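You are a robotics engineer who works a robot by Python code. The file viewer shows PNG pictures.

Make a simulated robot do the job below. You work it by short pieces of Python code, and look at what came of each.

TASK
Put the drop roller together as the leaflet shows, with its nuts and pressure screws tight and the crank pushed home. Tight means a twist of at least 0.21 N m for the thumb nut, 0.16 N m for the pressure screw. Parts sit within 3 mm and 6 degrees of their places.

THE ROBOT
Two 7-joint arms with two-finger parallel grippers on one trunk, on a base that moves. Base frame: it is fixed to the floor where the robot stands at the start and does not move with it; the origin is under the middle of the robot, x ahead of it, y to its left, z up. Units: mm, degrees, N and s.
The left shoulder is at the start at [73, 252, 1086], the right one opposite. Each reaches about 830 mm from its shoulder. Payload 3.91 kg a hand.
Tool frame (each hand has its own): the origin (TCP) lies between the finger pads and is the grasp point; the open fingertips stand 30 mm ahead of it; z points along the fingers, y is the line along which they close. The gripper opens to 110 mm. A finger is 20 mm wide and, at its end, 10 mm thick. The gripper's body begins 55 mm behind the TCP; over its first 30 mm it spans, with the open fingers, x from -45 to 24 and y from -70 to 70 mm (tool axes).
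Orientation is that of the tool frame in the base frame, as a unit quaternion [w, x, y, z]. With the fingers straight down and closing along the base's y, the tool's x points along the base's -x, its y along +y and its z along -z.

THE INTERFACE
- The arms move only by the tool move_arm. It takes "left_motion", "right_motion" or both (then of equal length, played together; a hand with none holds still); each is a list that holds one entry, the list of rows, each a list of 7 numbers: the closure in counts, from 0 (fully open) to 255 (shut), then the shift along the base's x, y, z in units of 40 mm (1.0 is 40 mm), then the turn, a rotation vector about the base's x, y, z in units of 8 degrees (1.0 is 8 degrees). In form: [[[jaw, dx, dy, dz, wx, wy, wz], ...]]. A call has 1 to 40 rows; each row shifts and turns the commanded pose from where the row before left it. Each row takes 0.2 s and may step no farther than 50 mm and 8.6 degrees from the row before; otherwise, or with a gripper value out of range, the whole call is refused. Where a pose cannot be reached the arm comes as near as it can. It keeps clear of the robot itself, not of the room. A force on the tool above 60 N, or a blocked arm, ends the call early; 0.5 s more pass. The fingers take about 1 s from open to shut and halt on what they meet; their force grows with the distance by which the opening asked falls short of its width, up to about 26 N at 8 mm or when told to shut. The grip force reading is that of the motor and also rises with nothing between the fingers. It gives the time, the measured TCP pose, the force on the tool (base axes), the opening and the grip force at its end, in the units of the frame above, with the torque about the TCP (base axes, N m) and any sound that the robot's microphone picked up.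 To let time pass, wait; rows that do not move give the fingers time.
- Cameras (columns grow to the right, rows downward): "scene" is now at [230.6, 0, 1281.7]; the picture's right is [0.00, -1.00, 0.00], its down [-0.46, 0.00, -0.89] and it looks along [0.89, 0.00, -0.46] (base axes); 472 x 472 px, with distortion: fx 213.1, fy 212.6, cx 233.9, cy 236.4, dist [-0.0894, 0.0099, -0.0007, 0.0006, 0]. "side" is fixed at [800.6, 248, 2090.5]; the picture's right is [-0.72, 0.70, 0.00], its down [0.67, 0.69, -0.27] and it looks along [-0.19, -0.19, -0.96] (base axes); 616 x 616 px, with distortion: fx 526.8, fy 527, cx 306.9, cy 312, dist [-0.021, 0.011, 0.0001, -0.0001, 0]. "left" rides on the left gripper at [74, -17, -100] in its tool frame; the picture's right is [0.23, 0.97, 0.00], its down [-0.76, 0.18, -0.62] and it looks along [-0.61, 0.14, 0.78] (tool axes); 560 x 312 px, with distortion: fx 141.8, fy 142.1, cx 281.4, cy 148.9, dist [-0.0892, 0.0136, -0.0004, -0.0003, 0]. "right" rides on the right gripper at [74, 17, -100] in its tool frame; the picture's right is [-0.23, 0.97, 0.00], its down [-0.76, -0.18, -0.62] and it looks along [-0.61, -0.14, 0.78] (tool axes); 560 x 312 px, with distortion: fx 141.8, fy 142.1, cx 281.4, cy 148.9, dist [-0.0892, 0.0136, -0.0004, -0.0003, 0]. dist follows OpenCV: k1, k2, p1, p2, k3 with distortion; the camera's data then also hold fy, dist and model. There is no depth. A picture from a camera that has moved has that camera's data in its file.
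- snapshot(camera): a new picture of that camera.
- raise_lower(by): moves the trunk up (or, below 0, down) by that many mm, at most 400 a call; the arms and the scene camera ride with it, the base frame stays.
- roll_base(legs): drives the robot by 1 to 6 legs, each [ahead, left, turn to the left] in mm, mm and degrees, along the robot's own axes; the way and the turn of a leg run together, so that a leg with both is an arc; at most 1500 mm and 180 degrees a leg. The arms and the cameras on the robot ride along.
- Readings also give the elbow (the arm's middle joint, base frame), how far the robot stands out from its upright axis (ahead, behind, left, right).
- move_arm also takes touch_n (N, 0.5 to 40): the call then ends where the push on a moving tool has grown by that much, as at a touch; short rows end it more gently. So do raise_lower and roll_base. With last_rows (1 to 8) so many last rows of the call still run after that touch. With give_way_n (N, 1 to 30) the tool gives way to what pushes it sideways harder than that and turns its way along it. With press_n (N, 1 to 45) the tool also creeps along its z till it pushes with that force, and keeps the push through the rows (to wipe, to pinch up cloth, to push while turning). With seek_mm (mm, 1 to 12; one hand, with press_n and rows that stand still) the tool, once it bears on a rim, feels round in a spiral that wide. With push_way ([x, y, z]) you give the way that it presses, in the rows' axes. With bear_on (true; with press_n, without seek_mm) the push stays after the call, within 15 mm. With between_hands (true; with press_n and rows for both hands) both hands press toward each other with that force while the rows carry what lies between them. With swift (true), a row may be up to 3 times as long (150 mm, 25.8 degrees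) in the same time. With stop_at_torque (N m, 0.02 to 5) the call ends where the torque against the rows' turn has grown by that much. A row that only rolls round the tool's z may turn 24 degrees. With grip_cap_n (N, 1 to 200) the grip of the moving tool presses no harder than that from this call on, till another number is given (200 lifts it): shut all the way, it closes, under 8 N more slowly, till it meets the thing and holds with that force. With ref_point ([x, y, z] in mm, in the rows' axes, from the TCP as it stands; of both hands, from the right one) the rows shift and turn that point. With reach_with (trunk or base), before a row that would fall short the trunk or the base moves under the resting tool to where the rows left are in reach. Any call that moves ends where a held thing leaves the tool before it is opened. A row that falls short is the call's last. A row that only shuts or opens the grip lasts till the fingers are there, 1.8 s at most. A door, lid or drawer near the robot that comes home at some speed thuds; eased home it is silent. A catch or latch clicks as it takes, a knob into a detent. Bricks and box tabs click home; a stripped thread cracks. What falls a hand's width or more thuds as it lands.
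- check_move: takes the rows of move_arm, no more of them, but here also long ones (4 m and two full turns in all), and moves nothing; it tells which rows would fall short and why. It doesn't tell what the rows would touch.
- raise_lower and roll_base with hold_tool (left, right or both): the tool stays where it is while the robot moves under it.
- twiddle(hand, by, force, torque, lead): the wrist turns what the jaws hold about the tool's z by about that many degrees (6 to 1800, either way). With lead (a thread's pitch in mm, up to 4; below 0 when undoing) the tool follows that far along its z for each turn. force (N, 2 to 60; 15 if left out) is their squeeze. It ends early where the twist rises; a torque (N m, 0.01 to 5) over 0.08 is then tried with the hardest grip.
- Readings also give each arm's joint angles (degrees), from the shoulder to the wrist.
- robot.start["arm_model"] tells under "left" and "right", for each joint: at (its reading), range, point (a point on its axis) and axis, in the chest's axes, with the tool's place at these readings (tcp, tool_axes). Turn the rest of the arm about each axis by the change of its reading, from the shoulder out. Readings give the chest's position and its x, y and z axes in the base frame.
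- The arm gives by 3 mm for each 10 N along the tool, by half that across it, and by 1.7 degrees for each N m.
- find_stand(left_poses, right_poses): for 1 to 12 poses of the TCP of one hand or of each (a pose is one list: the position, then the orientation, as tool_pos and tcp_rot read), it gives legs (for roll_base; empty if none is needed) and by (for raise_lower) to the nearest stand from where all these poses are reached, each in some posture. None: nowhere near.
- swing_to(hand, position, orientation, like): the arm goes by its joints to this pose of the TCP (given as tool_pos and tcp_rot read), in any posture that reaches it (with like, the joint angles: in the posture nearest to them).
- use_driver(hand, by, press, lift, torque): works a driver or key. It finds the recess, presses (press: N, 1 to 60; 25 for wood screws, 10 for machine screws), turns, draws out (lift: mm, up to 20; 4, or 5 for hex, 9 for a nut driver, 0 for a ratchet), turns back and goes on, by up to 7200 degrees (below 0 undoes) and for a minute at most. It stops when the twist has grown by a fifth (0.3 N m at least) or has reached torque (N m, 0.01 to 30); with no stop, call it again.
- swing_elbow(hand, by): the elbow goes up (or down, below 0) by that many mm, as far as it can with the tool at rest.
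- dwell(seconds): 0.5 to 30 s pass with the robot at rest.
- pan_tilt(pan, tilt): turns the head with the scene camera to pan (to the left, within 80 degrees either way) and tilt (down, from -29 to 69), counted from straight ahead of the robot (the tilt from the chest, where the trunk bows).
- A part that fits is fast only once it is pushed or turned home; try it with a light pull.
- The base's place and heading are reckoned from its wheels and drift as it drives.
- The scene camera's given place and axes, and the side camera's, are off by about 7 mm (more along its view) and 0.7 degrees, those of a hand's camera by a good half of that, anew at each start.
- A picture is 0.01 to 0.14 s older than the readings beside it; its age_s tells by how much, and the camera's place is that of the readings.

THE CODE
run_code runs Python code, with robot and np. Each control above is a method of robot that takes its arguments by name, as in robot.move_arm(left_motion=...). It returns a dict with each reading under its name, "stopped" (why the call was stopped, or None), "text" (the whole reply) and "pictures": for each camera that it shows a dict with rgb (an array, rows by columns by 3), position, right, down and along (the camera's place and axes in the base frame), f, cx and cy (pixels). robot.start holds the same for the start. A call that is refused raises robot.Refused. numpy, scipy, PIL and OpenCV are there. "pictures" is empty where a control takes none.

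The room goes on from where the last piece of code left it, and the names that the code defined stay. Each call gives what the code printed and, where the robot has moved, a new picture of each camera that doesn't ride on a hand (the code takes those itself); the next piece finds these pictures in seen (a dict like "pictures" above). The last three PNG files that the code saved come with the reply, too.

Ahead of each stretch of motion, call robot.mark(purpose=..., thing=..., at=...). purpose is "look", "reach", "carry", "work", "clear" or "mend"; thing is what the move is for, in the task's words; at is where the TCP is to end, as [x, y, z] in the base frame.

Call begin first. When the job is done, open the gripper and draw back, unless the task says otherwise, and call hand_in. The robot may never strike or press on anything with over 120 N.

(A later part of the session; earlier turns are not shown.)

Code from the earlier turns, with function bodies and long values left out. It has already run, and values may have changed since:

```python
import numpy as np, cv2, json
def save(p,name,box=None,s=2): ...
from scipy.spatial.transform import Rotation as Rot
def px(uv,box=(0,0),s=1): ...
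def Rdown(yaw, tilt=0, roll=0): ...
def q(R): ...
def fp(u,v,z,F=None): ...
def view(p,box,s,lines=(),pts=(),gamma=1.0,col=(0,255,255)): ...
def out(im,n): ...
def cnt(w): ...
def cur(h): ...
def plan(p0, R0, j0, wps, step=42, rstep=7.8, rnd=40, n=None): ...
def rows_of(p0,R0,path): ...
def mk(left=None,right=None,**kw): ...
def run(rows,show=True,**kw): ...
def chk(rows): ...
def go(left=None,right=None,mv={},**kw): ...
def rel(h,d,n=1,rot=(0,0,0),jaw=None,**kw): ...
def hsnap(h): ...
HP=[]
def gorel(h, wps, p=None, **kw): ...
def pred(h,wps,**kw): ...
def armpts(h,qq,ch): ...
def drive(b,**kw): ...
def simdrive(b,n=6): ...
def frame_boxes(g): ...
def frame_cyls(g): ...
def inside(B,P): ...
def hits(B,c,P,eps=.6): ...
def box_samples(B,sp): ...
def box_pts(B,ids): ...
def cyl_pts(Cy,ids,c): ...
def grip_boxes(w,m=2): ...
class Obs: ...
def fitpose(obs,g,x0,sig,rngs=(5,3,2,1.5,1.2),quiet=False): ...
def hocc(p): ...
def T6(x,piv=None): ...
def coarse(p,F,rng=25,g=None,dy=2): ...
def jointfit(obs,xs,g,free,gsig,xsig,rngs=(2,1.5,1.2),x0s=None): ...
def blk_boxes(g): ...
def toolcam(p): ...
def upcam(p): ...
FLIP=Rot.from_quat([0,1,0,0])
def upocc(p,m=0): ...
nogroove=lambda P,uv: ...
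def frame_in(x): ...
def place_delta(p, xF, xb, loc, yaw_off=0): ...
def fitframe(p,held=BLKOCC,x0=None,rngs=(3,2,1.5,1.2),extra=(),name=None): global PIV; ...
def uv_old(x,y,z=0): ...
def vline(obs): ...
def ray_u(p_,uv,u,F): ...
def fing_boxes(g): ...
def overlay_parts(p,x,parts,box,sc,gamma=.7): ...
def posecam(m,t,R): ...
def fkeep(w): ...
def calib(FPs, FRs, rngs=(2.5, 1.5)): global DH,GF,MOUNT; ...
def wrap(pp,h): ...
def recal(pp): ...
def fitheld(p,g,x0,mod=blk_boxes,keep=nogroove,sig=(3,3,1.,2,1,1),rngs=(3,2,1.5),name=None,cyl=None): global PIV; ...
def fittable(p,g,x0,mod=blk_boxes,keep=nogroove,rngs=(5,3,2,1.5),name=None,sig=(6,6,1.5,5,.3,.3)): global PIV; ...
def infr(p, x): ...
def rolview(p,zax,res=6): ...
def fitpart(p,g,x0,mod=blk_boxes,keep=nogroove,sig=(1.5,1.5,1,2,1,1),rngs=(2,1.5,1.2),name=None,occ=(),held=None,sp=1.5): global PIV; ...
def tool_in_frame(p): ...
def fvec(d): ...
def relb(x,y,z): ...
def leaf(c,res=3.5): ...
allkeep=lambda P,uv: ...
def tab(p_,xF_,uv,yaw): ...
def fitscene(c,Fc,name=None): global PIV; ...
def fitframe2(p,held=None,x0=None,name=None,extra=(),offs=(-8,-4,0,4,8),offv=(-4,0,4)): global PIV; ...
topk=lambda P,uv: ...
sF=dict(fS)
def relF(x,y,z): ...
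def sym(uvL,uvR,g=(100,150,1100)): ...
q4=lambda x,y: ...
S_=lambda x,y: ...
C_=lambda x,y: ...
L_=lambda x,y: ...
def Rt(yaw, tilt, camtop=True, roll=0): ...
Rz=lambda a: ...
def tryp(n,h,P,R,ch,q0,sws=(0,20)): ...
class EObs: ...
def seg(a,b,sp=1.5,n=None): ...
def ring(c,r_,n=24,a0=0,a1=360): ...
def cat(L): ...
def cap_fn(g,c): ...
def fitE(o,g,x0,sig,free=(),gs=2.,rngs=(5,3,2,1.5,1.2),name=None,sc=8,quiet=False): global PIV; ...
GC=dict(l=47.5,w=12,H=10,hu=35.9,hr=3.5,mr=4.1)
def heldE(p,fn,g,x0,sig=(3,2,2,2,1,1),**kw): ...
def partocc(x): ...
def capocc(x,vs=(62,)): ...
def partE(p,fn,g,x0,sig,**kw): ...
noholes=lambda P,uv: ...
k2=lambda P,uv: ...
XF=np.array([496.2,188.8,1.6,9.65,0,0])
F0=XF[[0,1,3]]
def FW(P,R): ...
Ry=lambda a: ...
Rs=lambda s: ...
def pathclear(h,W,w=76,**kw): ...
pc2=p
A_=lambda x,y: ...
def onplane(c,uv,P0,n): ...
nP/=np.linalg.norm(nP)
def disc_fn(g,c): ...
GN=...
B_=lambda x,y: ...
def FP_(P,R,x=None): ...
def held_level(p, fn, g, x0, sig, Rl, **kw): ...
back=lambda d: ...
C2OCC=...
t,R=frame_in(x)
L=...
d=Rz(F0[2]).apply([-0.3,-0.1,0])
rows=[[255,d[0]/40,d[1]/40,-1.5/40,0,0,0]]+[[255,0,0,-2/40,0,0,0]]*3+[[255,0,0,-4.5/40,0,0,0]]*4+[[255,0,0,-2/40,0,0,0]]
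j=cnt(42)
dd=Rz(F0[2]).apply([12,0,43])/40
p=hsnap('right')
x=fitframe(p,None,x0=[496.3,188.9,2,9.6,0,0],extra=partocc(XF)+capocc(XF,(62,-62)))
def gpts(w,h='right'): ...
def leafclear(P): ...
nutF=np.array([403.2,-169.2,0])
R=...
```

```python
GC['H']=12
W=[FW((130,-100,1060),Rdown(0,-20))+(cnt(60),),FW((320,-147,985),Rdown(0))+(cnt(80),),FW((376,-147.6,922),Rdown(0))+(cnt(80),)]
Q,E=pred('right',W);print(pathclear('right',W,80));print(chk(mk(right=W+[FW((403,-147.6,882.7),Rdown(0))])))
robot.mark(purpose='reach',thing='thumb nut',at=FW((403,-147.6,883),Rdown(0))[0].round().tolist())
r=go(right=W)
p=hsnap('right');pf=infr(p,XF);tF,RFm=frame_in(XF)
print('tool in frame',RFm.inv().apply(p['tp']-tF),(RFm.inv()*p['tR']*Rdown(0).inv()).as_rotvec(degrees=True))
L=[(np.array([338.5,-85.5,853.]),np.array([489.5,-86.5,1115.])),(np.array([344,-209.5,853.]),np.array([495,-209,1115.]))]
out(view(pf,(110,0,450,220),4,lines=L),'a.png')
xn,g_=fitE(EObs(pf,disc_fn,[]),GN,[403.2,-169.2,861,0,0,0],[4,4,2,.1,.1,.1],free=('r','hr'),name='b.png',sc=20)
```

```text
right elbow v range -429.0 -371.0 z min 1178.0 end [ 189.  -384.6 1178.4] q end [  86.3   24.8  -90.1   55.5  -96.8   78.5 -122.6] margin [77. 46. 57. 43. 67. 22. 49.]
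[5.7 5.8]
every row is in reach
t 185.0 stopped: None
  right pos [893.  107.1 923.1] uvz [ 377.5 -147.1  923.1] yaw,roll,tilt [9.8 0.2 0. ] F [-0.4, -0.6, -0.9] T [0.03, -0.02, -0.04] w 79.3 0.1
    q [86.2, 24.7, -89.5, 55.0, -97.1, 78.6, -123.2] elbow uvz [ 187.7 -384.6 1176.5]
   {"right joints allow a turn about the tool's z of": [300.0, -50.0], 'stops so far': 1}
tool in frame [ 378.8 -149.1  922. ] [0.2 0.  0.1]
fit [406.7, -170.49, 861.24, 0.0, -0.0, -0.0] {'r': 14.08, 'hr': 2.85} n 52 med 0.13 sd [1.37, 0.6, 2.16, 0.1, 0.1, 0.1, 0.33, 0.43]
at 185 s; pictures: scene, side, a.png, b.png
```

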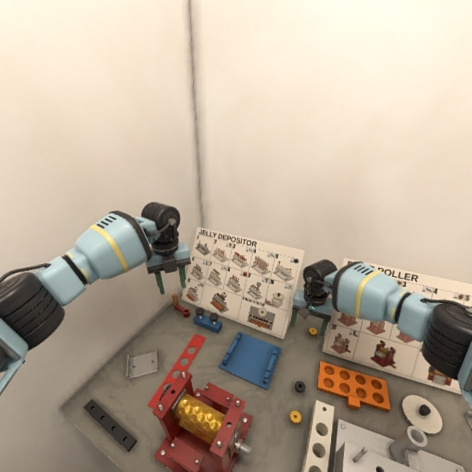

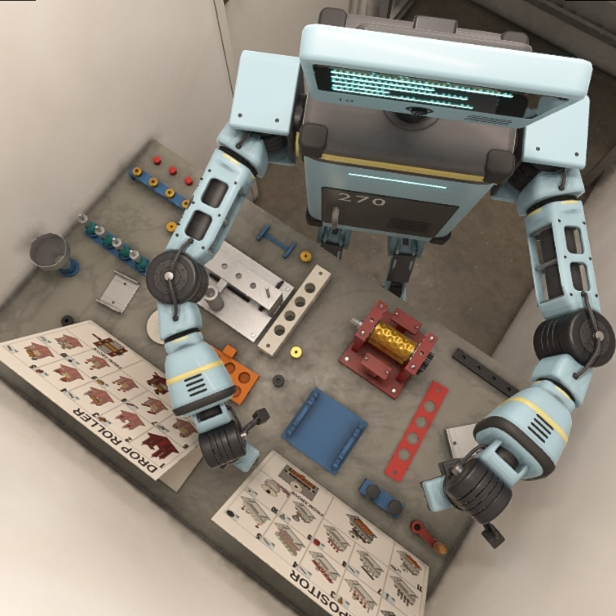

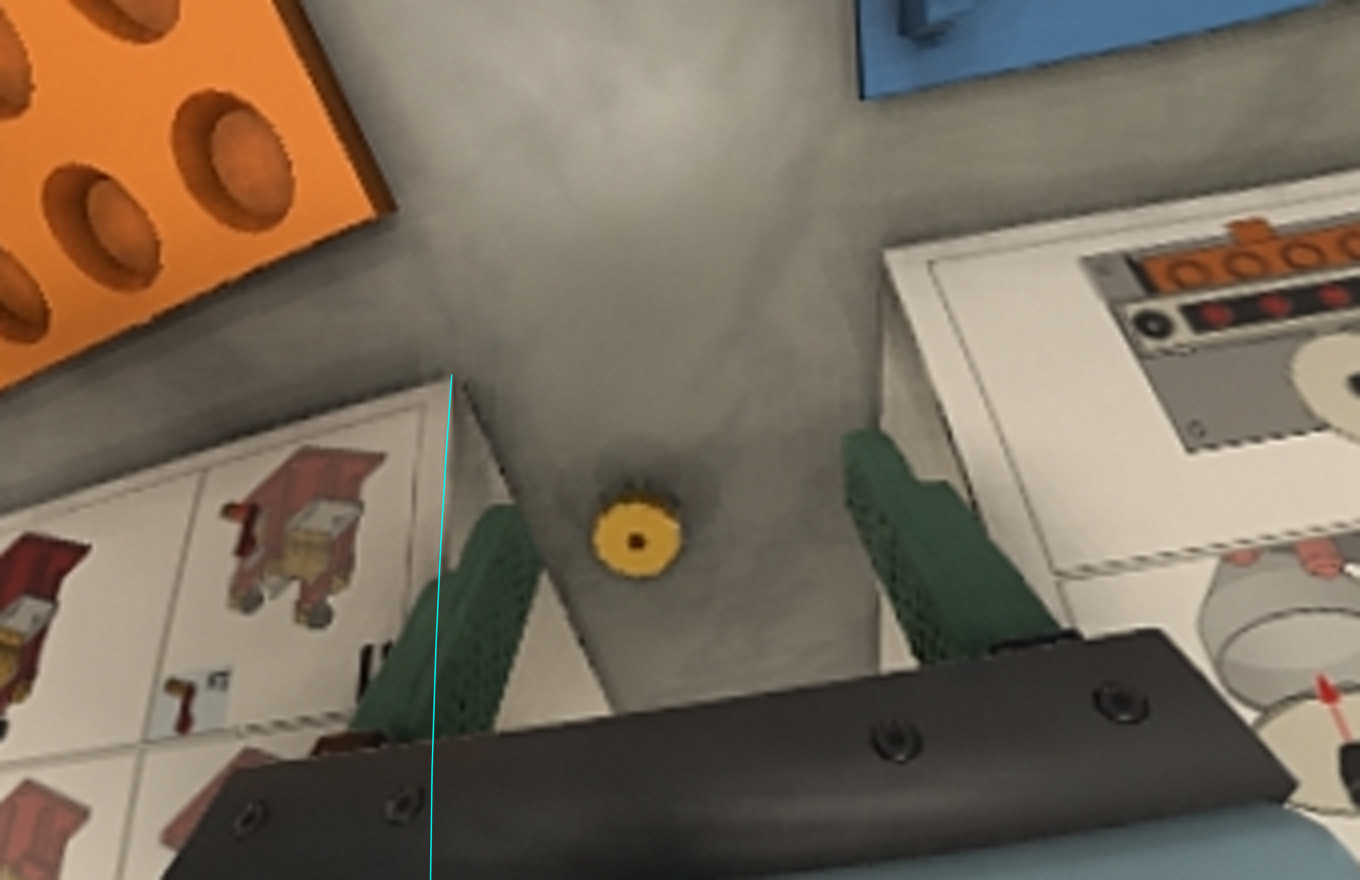

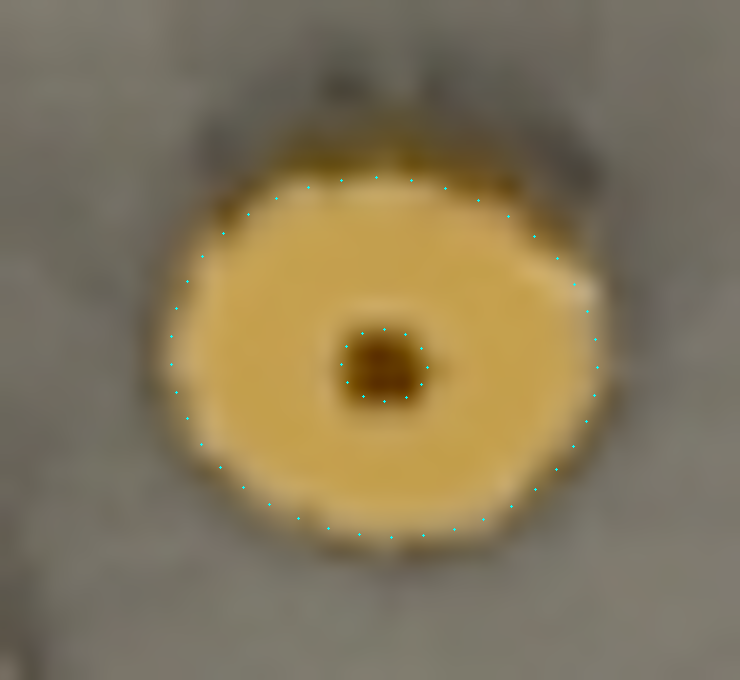

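```python
A_=lambda x,y:px((x,y),(110,0),4)
je=[onplane(pf,A_(*a),(338.5,0,853),nP) for a in((884,251),(935,400),(970,510))];de=[onplane(pf,A_(*a),(344,0,853),nP) for a in((455,380),(450,480),(443,570))]
print(np.round(je,1),np.round(de,1))
pf2=infr(pc2,XF)
xn,g_=fitE([EObs(pf,disc_fn,[]),EObs(pf2,disc_fn,[])],GN,[404,-170,864,0,0,0],[4,4,4,.1,.1,.1],free=('r','hr'),rngs=(3,2,1.5))
xn1,g_=fitE(EObs(pf,disc_fn,[]),GN,[404,-170,864.2,0,0,0],[4,4,.1,.1,.1,.1],free=('r','hr'),rngs=(3,2,1.5))
vc=(np.mean(je,0)[1]+np.mean(de,0)[1])/2;print(vc)
```

```text
[[338.9 -86.  853.7]
 [363.5 -87.7 896.4]
 [377.6 -88.7 920.8]] [[ 345.3 -208.1  855.3]
 [ 362.5 -207.6  885.2]
 [ 375.5 -208.3  907.6]]
fit [402.74, -169.04, 867.57, -0.0, -0.0, -0.0] {'r': 13.4, 'hr': 2.61} n 104 med 0.12 sd [0.36, 0.25, 0.74, 0.1, 0.1, 0.1, 0.19, 0.3]
fit [404.89, -169.8, 864.2, 0.0, -0.0, -0.0] {'r': 13.83, 'hr': 2.78} n 52 med 0.12 sd [0.3, 0.29, 0.1, 0.1, 0.1, 0.1, 0.24, 0.39]
-147.7429597771819
at 185 s; pictures: none, as the robot has not moved
```

```python
r=gorel('right',[FP_((404.2,-147.9,883.2),Rdown(0))],p,step=8,mv=dict(touch_n=6))
p=hsnap('right');pn1=p
pf3=infr(p,XF);print('tool in frame',RFm.inv().apply(p['tp']-tF))
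xn,g_=heldE(p,disc_fn,dict(r=13.8,hr=2.75),[0,-22,-18.5,0,0,0],sig=(3,3,3,.1,.1,.1),name='b.png',sc=20,rngs=(3,2,1.5))
xn,g_=heldE(p,disc_fn,dict(r=13.8,hr=2.75),[0,-22,-19,0,0,0],sig=(3,3,.1,.1,.1,.1),free=('r','hr'),rngs=(3,2,1.5))
save(p,'a.png',box=(150,20,420,200),s=4)
```

```text
t 187.5 stopped: None
  right pos [918.6 112.1 885.3] uvz [ 403.6 -146.4  885.3] yaw,roll,tilt [ 9.8 -0.1  0.2] F [0.5, -0.5, 0.8] T [-0.01, 0.01, 0.01] w 79.3 0.2
    q [83.2, 16.6, -89.3, 36.3, -96.6, 74.9, -133.6] elbow uvz [ 177.5 -341.6 1160.1]
   {"right joints allow a turn about the tool's z of": [300.0, -30.0], 'stops so far': 1}
tool in frame [ 402.7 -147.7  884.2]
fit [1.64, -21.23, -19.61, -0.0, 0.0, -0.0] {} n 52 med 0.24 sd [0.95, 0.53, 1.47, 0.1, 0.1, 0.1]
fit [1.35, -21.09, -19.0, -0.0, 0.0, -0.0] {'r': 13.69, 'hr': 3.04} n 52 med 0.23 sd [0.26, 0.22, 0.1, 0.1, 0.1, 0.1, 0.18, 0.41]
at 188 s; pictures: scene, side, b.png, a.png
```

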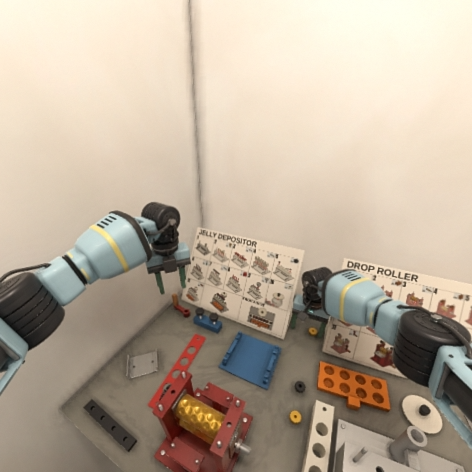

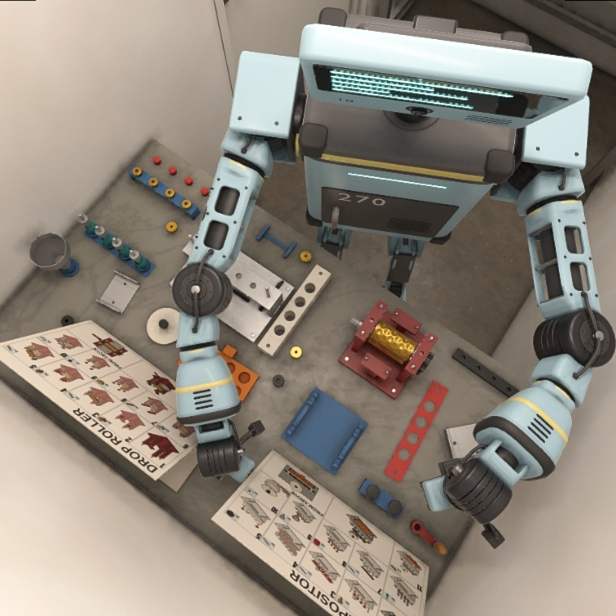

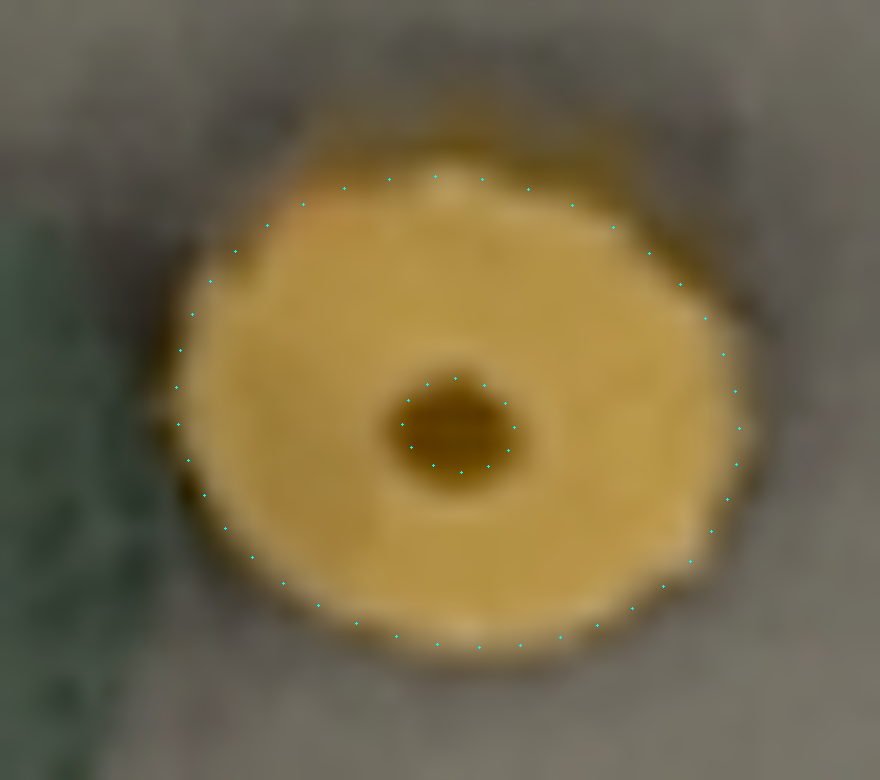

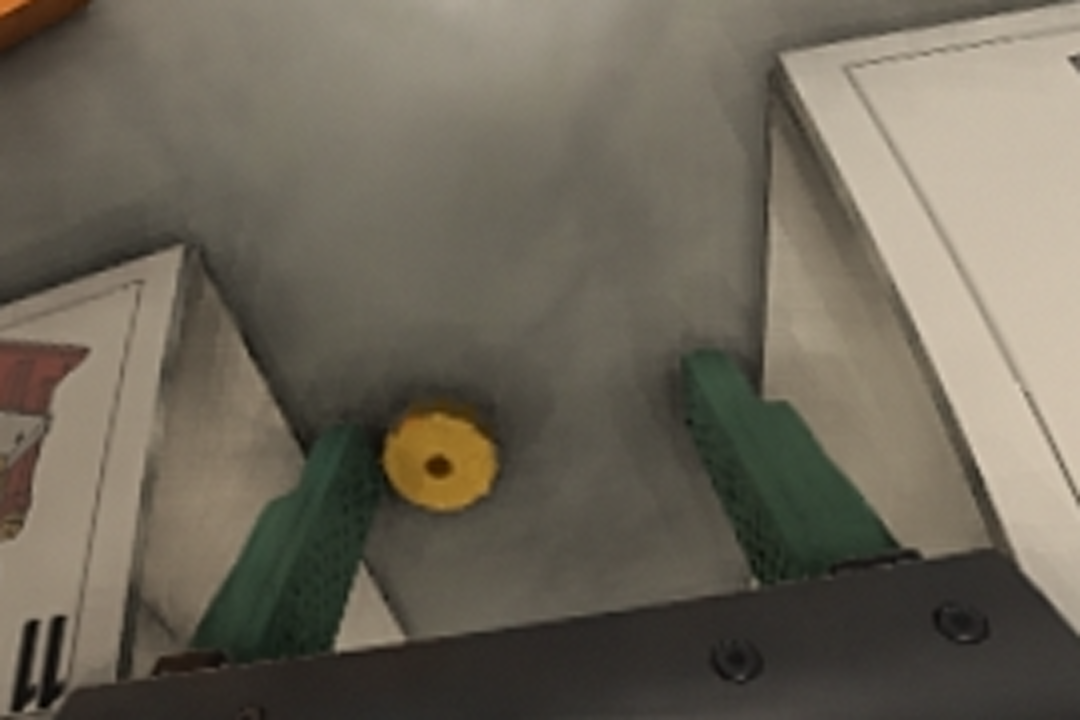

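```python
d=Rz(F0[2]).apply([1.2,0,0])/40
r=run({'right':[[cnt(68),*d,0,0,0],[cnt(52),0,0,0,0,0,0],[cnt(36),0,0,0,0,0,0],[255,0,0,0,0,0,0]]})
p=hsnap('right');pn2=p
GN=dict(r=13.8,hr=2.9)
def heldN(p,x0,sig=(3,2,2,.1,.1,.1),**kw):
    return fitE(EObs(upcam(p),disc_fn,[(np.zeros(3),FLIP,grip_boxes(p['w'],0.5))]),GN,x0,sig,rngs=(3,2,1.5),**kw)
xn,_=heldN(p,[0,0,-19,0,0,0],sig=(3,2,.1,.1,.1,.1),free=('r','hr'),name='b.png',sc=20)
save(p,'a.png',box=(220,70,340,190),s=8)
```

```text
t 189.0 stopped: None
  right pos [918.6 112.1 884.4] uvz [ 403.6 -146.4  884.4] yaw,roll,tilt [ 9.8 -0.1  0.2] F [-0.2, -0.3, -0.5] T [-0.04, -0.03, -0.01] w 26.6 25.7
    q [83.2, 16.2, -89.3, 35.6, -96.5, 74.9, -134.0] elbow uvz [ 176.2 -335.4 1158. ]
   {'left_mean force': [-0.02, 0.03, -0.06], 'right_mean force': [0.15, 0.12, 0.31], "right joints allow a turn about the tool's z of": [300.0, -30.0], 'stops so far': 1}
fit [0.08, 0.11, -19.0, -0.0, 0.0, 0.0] {'r': 13.8, 'hr': 3.0} n 42 med 0.23 sd [0.24, 0.26, 0.1, 0.1, 0.1, 0.1, 0.19, 0.4]
at 189 s; pictures: scene, side, b.png, a.png
```

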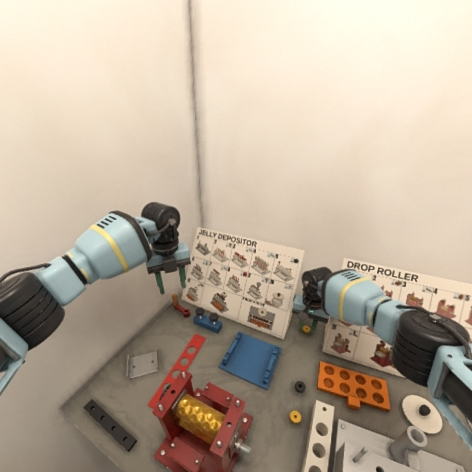

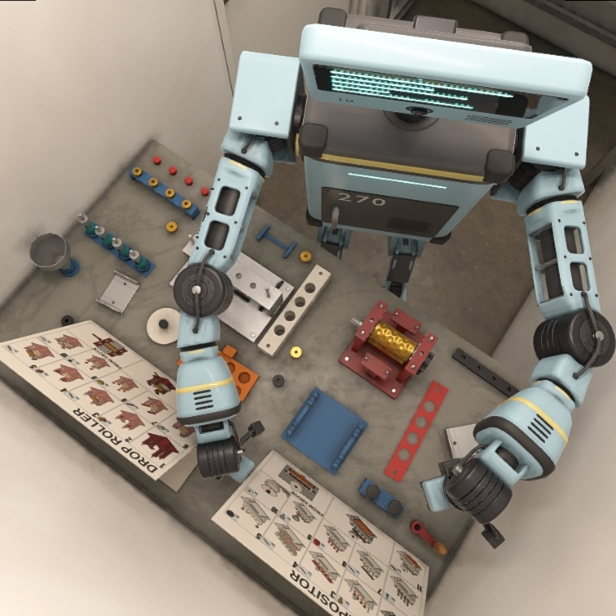

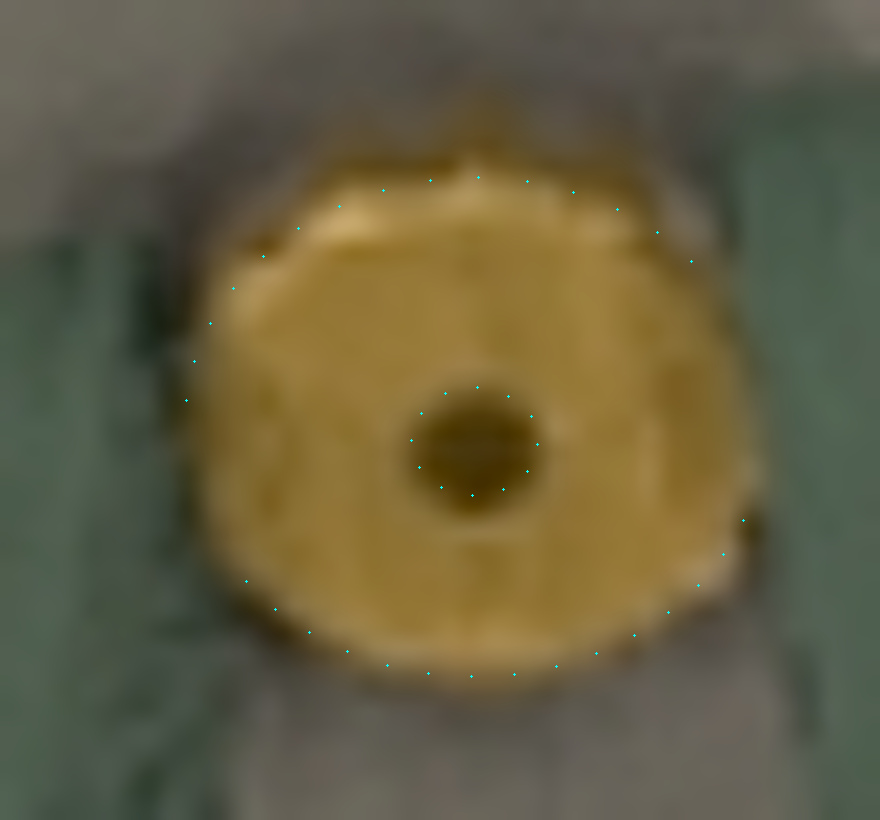

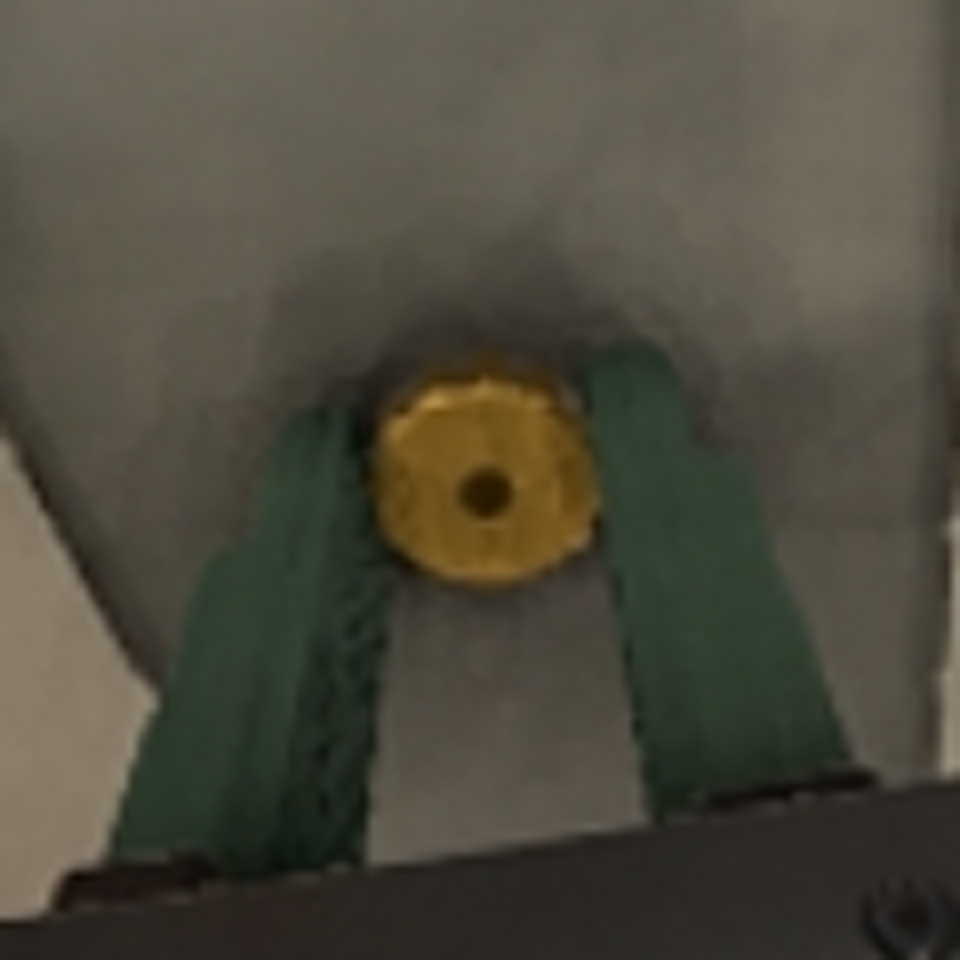

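```python
P0,R0=cur('right');e_=Rz(F0[2]).apply([-.6,0,.8])
path=[(P0+e_*d,R0,255) for d in(5,18,38,62)]
W=[(P0+e_*100,R0),FW((200,-110,1065),Rdown(15)),FW((45,-64,1072),Rdown(40)),FW((35.9,-62,1061),Rdown(40))]
rest=plan(path[-1][0],R0,255,W,rnd=25)
rows={'right':rows_of(P0,R0,path+rest)};t=chk(rows);print(len(rows['right']),t)
Q,E=pred('right',W)
if 'every row' in t:
    robot.mark(purpose='carry',thing='thumb nut',at=FW((35.9,-62,1053),Rdown(40))[0].round().tolist())
    r=run(rows)
    p=hsnap('right')
    xn,_=heldN(p,[0,0,-18,0,0,0],sig=(3,2,.1,.1,.1,.1),free=('r','hr'),name='b.png',sc=20)
    save(p,'a.png',box=(150,0,450,200),s=4.5)
```

```text
15 every row is in reach
right elbow v range -427.0 -331.0 z min 1166.0 end [ 187.1 -330.7 1237.5] q end [ 97.2  16.  -87.2 115.1 -91.3  92.9 -95. ] margin [72. 39. 57. 29. 67. 21. 44.]
t 192.5 stopped: None
  right pos [ 542.3  133.2 1063. ] uvz [  36.1  -62.5 1063. ] yaw,roll,tilt [49.7 -0.1  0.2] F [0.6, 0.4, -0.4] T [-0.04, -0.01, 0.0] w 26.2 25.7
    q [97.1, 16.2, -87.5, 115.3, -91.6, 92.7, -95.0] elbow uvz [ 189.1 -332.1 1238.4]
   {"right joints allow a turn about the tool's z of": [270.0, -70.0], 'stops so far': 1}
fit [0.24, 0.14, -18.0, 0.0, 0.0, -0.0] {'r': 13.0, 'hr': 3.12} n 44 med 0.12 sd [0.22, 0.2, 0.1, 0.1, 0.1, 0.1, 0.18, 0.24]
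at 192 s; pictures: scene, side, b.png, a.png
```

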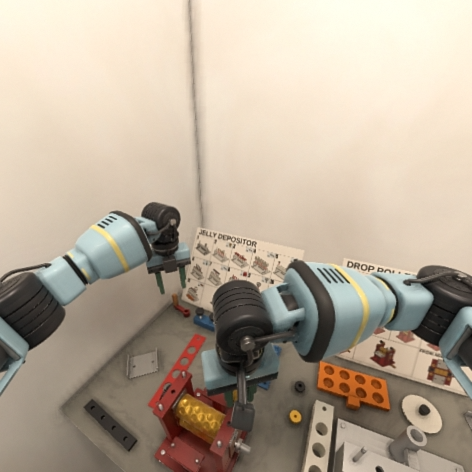

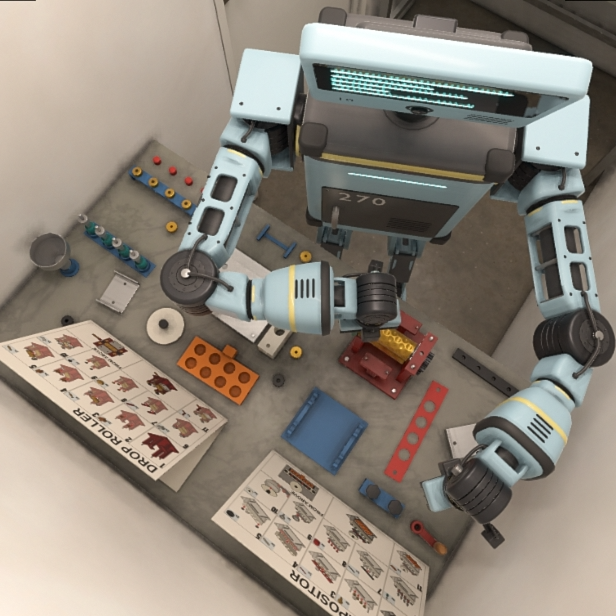

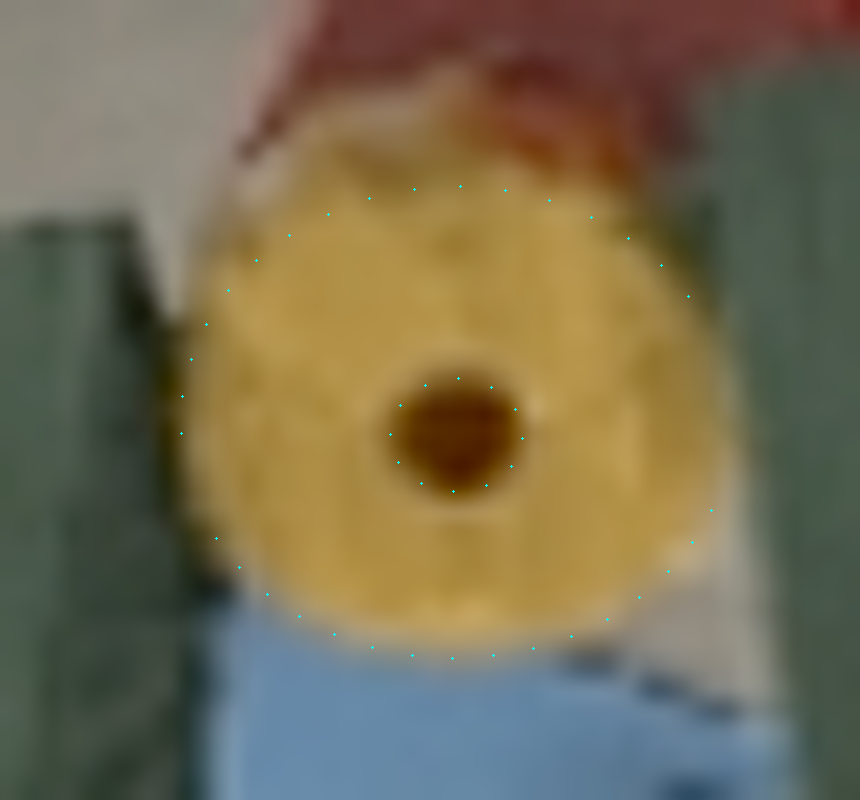

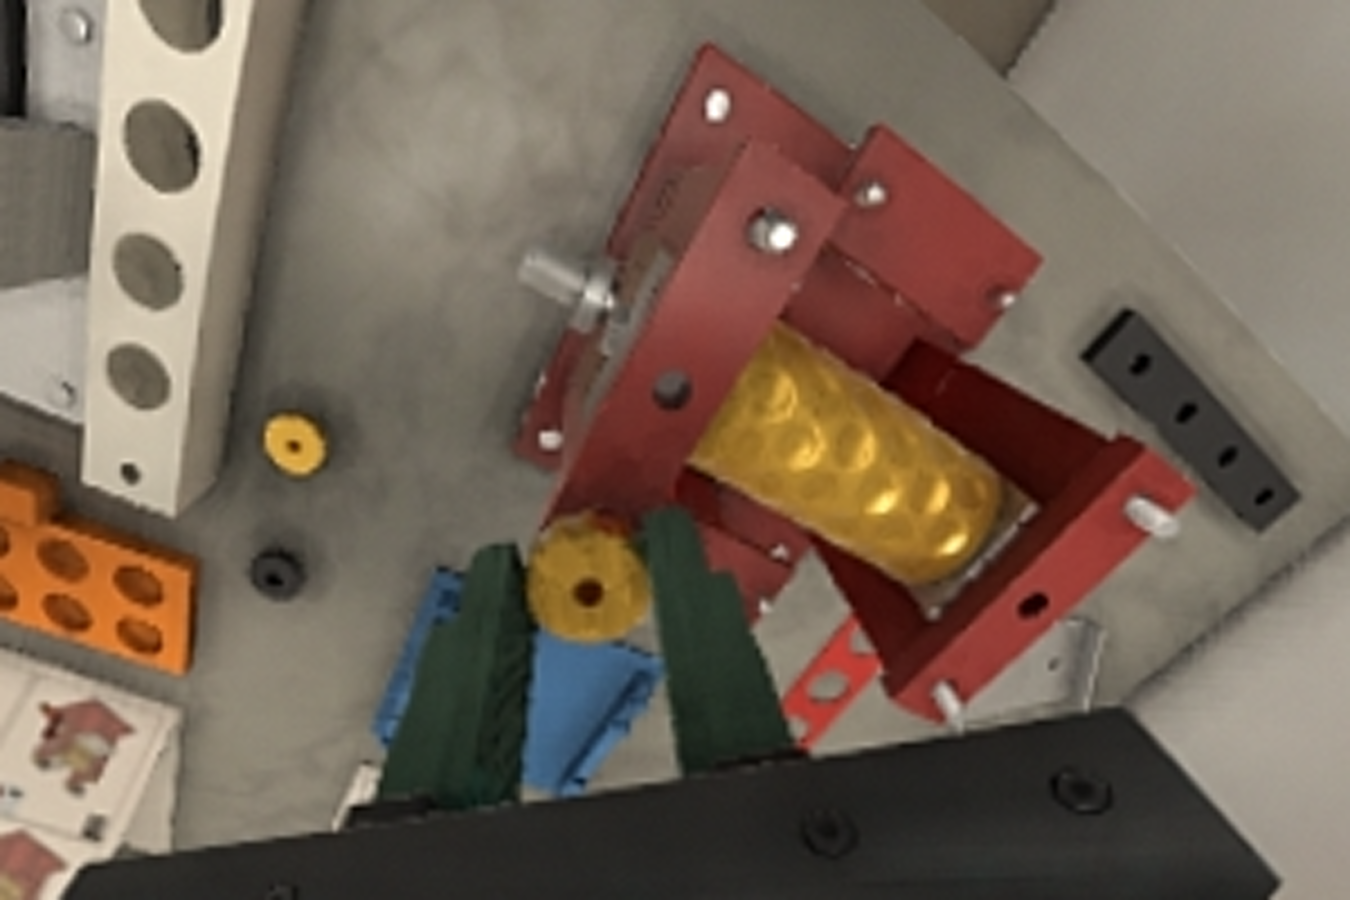

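```python
NOCC=np.array([[[-15,-15,17],[15,15,35.]]])
x=fitframe2(p,NOCC,name='a.png',offs=(-2,2),offv=(-2,2),extra=partocc(XF)+capocc(XF,(62,-62)));print(tool_in_frame(p))
def hocc_f(q):
    t,R=frame_in(q['xF']);return [(R.inv().apply(q['tp']-t),R.inv()*q['tR'],grip_boxes(q['w'],3))]
O=[];ims=[]
for i,q in enumerate(HP):
    if 'xF' not in q: continue
    c=infr(q,q['xF']);o=EObs(c,disc_fn,hocc_f(q)+[(np.zeros(3),Rot.identity(),np.array([[[-50,-90,850],[50,75,1008.]]]))])
    try: o.match(dict(r=13.3,hr=3),np.array([126,-173,863.]),Rot.identity(),2)
    except Exception as e: continue
    if o.vis.sum()>=50:
        y,g_=fitE(o,dict(r=13.3,hr=3),[126,-173,863,0,0,0],[5,5,.05,.1,.1,.1],rngs=(3,2,1.5),quiet=True)
        s_=(y[:2]-c['position'][:2])/(c['position'][2]-863);print(i,q['hand'],c['position'].round(),y[:2].round(1),'slope',s_.round(2));O.append((y[:2],s_))
y,_=fitE(EObs(sF,disc_fn,[]),dict(r=13.3,hr=3),[126,-173,863,0,0,0],[5,5,.05,.1,.1,.1],rngs=(2,1.5));s_=(y[:2]-sF['position'][:2])/(sF['position'][2]-863);print(s_)
```

```text
[(363.0, [495.8, 186.7]), (354.0, [495.5, 186.6]), (337.0, [495.7, 187.0]), (319.0, [494.8, 187.0])]
fit [495.72, 186.62, 2.6, 9.78, -0.01, 0.08] n 436 med px 0.19 sd [0.21, 0.42, 0.58, 0.13, 0.14, 0.22]
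(array([  36.5,  -63.6, 1060.6]), array([39.9, -0.1, -0.1]))
20 left [ 243. -391. 1187.] [ 124.7 -172.7] slope [-0.4  0.7]
26 left [ 119.  -37. 1197.] [ 125.3 -172.1] slope [ 0.  -0.4]
27 left [  77.  -41. 1198.] [ 125.8 -173.5] slope [ 0.1 -0.4]
28 left [  73.  -43. 1091.] [ 125.5 -173.5] slope [ 0.2 -0.6]
50 right [  23.  -30. 1172.] [ 124.2 -173. ] slope [ 0.3 -0.5]
69 right [ -27.  -96. 1157.] [ 126.2 -172.8] slope [ 0.5 -0.3]
fit [125.25, -172.54, 863.0, -0.0, -0.0, 0.0] {} n 52 med 0.06 sd [0.52, 0.53, 0.05, 0.1, 0.1, 0.1]
[-0.2 -0.1]
at 192 s; pictures: a.png
```

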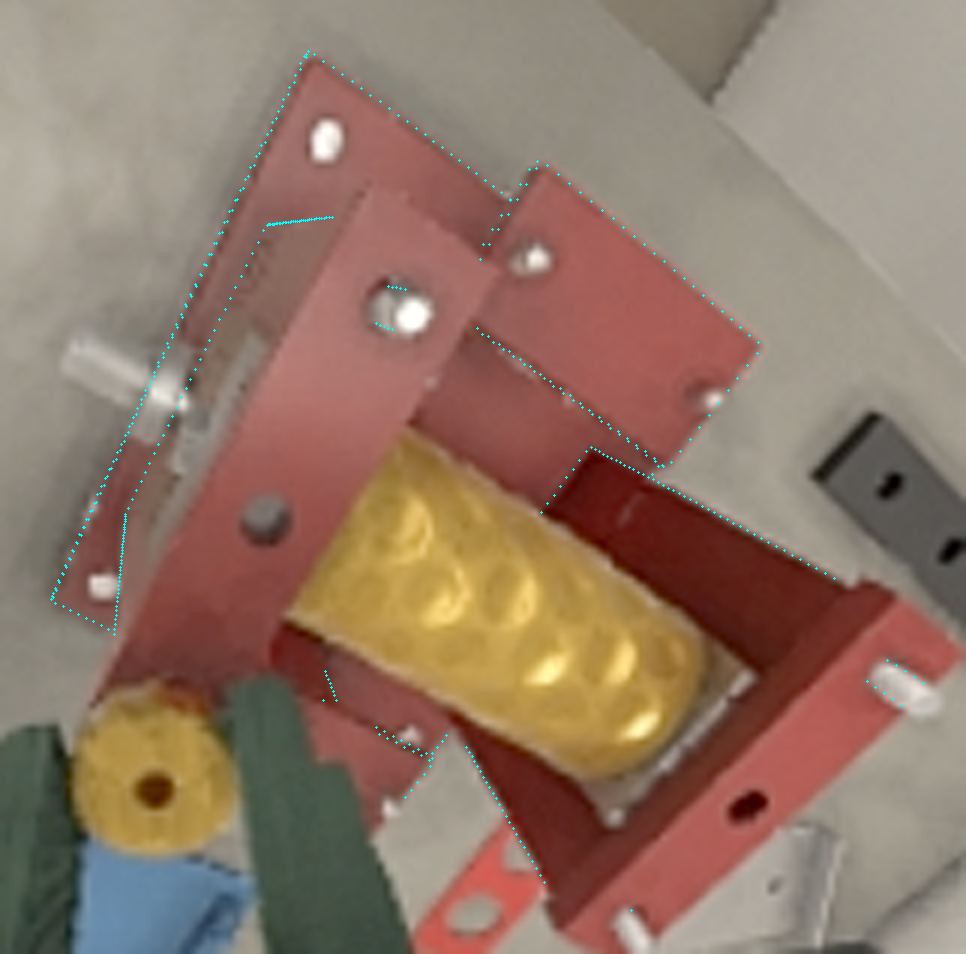

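```python
NH=13.3
xnb=np.array([1.2,0.1,-20.1-NH,0,0,0])   # bottom centre of the nut in the upright tool frame
def to_stud(p,xb,loc):
    t,R=frame_in(p['xF']);return t+R.apply(loc)-(p['tR']*FLIP).apply(xb[:3])-p['tp']
d=to_stud(p,xnb,[35.9,-62,1023.5]);print(d)
robot.mark(purpose='carry',thing='thumb nut',at=FW((35.9,-62,1052),Rdown(40))[0].round().tolist())
rows=[[255,*(d/40),0,0,0]]+[[255,0,0,-1/40,0,0,0]]*9
r=run({'right':rows},touch_n=5)
p=hsnap('right');EX=lambda:partocc(XF)+capocc(XF,(62,-62))
x=fitframe(p,NOCC,x0=x,extra=EX());print(tool_in_frame(p))
xn,_=heldN(p,[1,0,-20,0,0,0],sig=(3,2,.1,.1,.1,.1),free=('r','hr'))
save(p,'a.png',box=(220,60,350,190),s=8)
```

```text
[-1.7  0.5 -3.7]
t 194.7 stopped: None
  right pos [ 540.9  133.4 1049.8] uvz [  34.8  -62.1 1049.8] yaw,roll,tilt [49.7  0.   0.3] F [0.0, 0.5, -0.9] T [-0.01, -0.01, 0.03] w 26.2 26.0
    q [96.0, 15.8, -88.7, 115.0, -93.1, 91.8, -94.9] elbow uvz [ 187.  -331.7 1231.8]
   {"right joints allow a turn about the tool's z of": [270.0, -70.0], 'stops so far': 1}
fit [496.18, 188.23, 1.09, 9.6, -0.16, 0.2] n 401 med px 0.15 sd [0.21, 0.41, 0.62, 0.12, 0.13, 0.22]
(array([  35.3,  -61.3, 1048.5]), array([40. , -0. , -0.1]))
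fit [1.17, -0.32, -20.0, 0.0, -0.0, 0.0] {'r': 13.36, 'hr': 3.16} n 42 med 0.21 sd [0.28, 0.26, 0.1, 0.1, 0.1, 0.1, 0.24, 0.28]
at 195 s; pictures: scene, side, a.png
```

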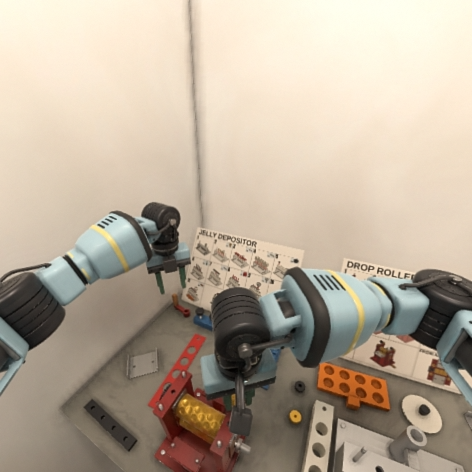

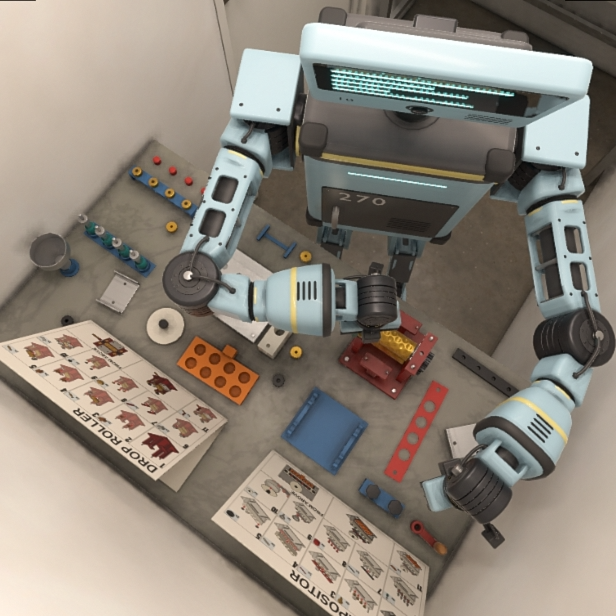

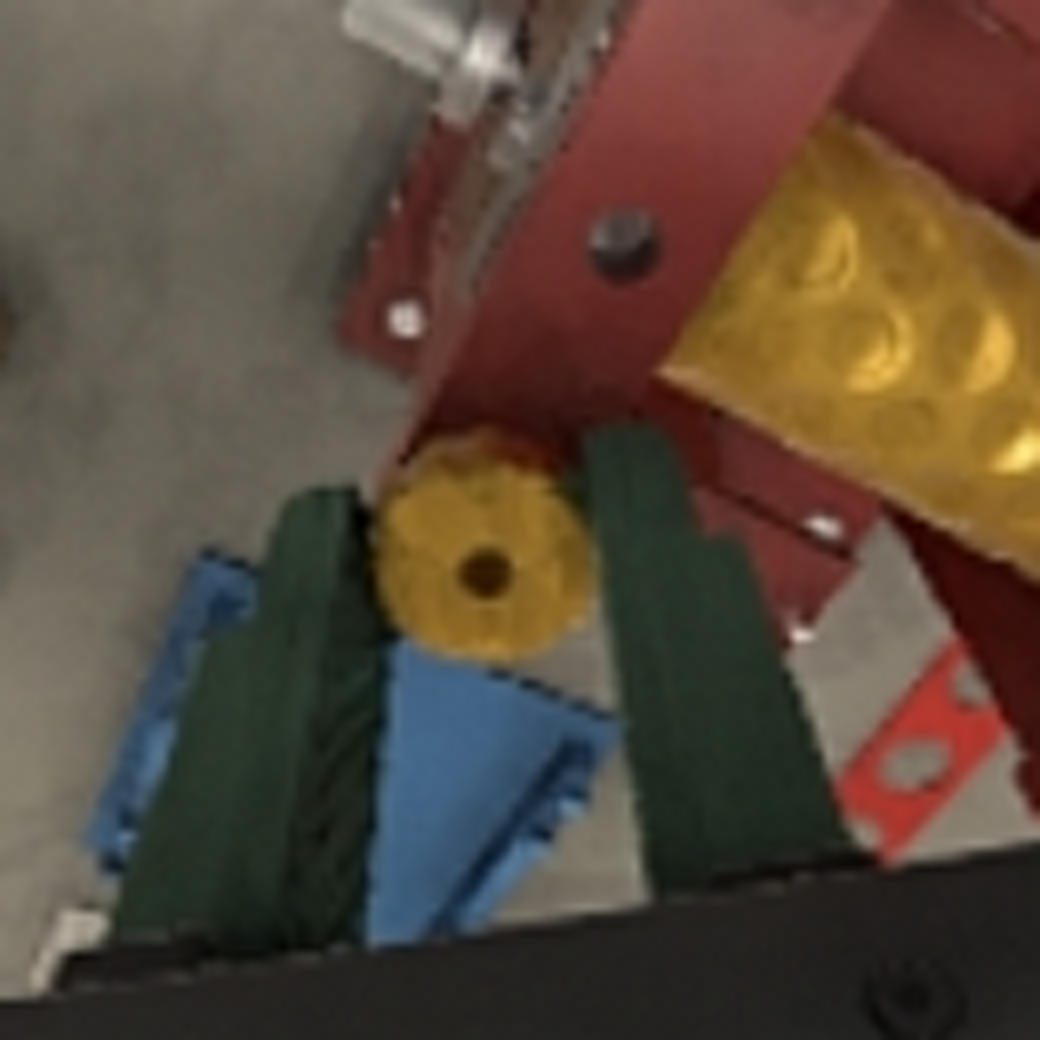

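```python
r=run({'right':[[255,0,0,-0.8/40,0,0,0]]*8},touch_n=4.5)
p=hsnap('right');x=fitframe(p,NOCC,x0=x,extra=EX());print(tool_in_frame(p))
xn,_=heldN(p,[1,0,-20,0,0,0],sig=(3,2,.1,.1,.1,.1),free=('r','hr'))
print(r['text'][-300:])
```

```text
t 196.3 stopped: stopped in row 6 (right hand): the force on the tool changed by as much as was asked; the commanded pose now lies on the row's line, as far along as the tool got
  right pos [ 542.1  134.1 1048.6] uvz [  36.1  -61.6 1048.6] yaw,roll,tilt [49.7 -0.1  0.2] F [-0.7, 0.4, -0.1] T [-0.01, -0.05, -0.01] w 26.2 26.0
    q [95.9, 15.8, -88.8, 115.0, -93.4, 91.7, -95.0] elbow uvz [ 187.3 -329.6 1230.8]
   {"right joints allow a turn about the tool's z of": [270.0, -70.0], 'stops so far': 1, 'stopped in row 6 (right hand)': "the force on the tool changed by as much as was asked; the commanded pose now lies on the row's line, as far along as the tool got"}
fit [495.94, 189.85, 1.44, 9.65, -0.13, 0.18] n 395 med px 0.15 sd [0.21, 0.42, 0.59, 0.14, 0.13, 0.22]
(array([  35.9,  -61.6, 1047.1]), array([40. , -0. , -0.1]))
fit [1.36, -0.18, -20.0, 0.0, 0.0, -0.0] {'r': 13.34, 'hr': 3.13} n 43 med 0.17 sd [0.24, 0.23, 0.1, 0.1, 0.1, 0.1, 0.21, 0.26]
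54.5]
chest axes: [[0.8015, 0.5744, -0.1661], [-0.5825, 0.8128, 0.0], [0.135, 0.0968, 0.9861]]
head pan, tilt: [0.0, 27.1]
stops so far: 1
stopped in row 6 (right hand): the force on the tool changed by as much as was asked; the commanded pose now lies on the row's line, as far along as the tool got
at 196 s; pictures: scene, side
```

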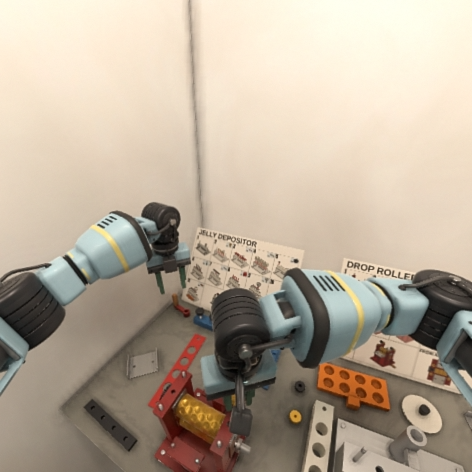

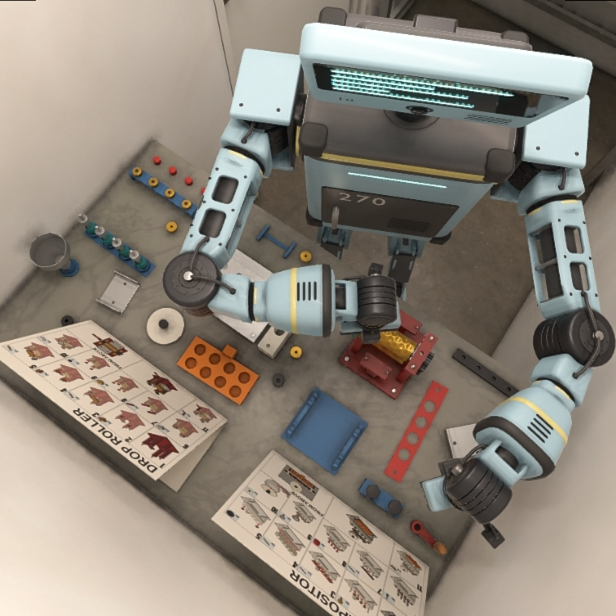

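```python
robot.mark(purpose='work',thing='thumb nut',at=FW((35.9,-62,1040.5),Rdown(40))[0].round().tolist())
z0=tool_in_frame(p)[0]
rows=[[255,0,0,0,0,0,0]]+[[255,0,0,0,0,0,-a/8] for a in [8,16]+[22]*9+[12,6]]
print(chk({'right':rows}))
r=run({'right':rows},press_n=4,stop_at_torque=0.15)
print(r['text'])
p=hsnap('right');x=fitframe2(p,NOCC,extra=EX(),offs=(-2,2),offv=(-2,2),name='a.png');print(z0,tool_in_frame(p))
xn,_=heldN(p,[1,0,-20,0,0,0],sig=(3,2,.1,.1,.1,.1),free=('r','hr'))
```

```text
every row is in reach
t 200.1 stopped: None
  right pos [ 542.9  133.5 1047.7] uvz [  36.8  -62.3 1047.7] yaw,roll,tilt [169.6  -0.   -0.1] F [5.0, 2.1, 3.0] T [-0.01, -0.21, 0.05] w 26.2 26.3
    q [87.8, 15.1, -81.1, 114.7, -98.1, 100.0, 144.0] elbow uvz [ 180.2 -327.8 1190.3]
   {"right joints allow a turn about the tool's z of": [30.0, -310.0], 'stops so far': 1}
time: 200.1
left_tool_pos: [661.6, 443.9, 1087.5]
left_tcp_rot: [-0.002, 0.863, 0.505, 0.0]
left_wrist_force: [-0.4, 0.5, -0.3]
left_torque: [-0.01, -0.02, -0.02]
left_gripper_width: 50.1
left_grip_force: 0.1
left_joint angles: [94.0, 18.5, -72.1, 56.7, -103.6, 100.4, 61.2]
left_elbow: [355.9, 415.8, 1228.8]
right_tool_pos: [542.9, 133.5, 1047.7]
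right_tcp_rot: [0.0, 0.996, -0.091, 0.001]
right_wrist_force: [5.0, 2.1, 3.0]
right_torque: [-0.01, -0.21, 0.05]
right_gripper_width: 26.2
right_grip_force: 26.3
right_joint angles: [87.8, 15.1, -81.1, 114.7, -98.1, 100.0, 144.0]
right_elbow: [728.8, -104.2, 1190.3]
right joints allow a turn about the tool's z of: [30.0, -310.0]
trunk travel left (down, up): [-504.0, 10.0]
robot x, y, heading: [279.6, -47.5, 35.7]
stands out: [684.0, 280.0, 408.0, 372.0]
chest position: [270.2, -52.5, 1254.5]
chest axes: [[0.8015, 0.5744, -0.1663], [-0.5825, 0.8128, 0.0002], [0.1353, 0.0967, 0.9861]]
head pan, tilt: [0.0, 27.1]
stops so far: 1
[(409.0, [495.9, 188.2]), (405.0, [495.5, 188.7]), (404.0, [495.7, 188.3]), (399.0, [496.0, 188.0])]
fit [495.74, 188.32, 0.85, 9.45, -0.03, -0.18] n 490 med px 0.19 sd [0.36, 0.56, 0.75, 0.14, 0.16, 0.31]
[  35.9  -61.6 1047.1] (array([  36.4,  -62.3, 1046.5]), array([160.1,   0.1,  -0.1]))
fit [0.67, -0.04, -20.0, 0.0, 0.0, -0.0] {'r': 13.93, 'hr': 3.51} n 39 med 0.2 sd [0.23, 0.29, 0.1, 0.1, 0.1, 0.1, 0.2, 0.34]
at 200 s; pictures: scene, side, a.png
```

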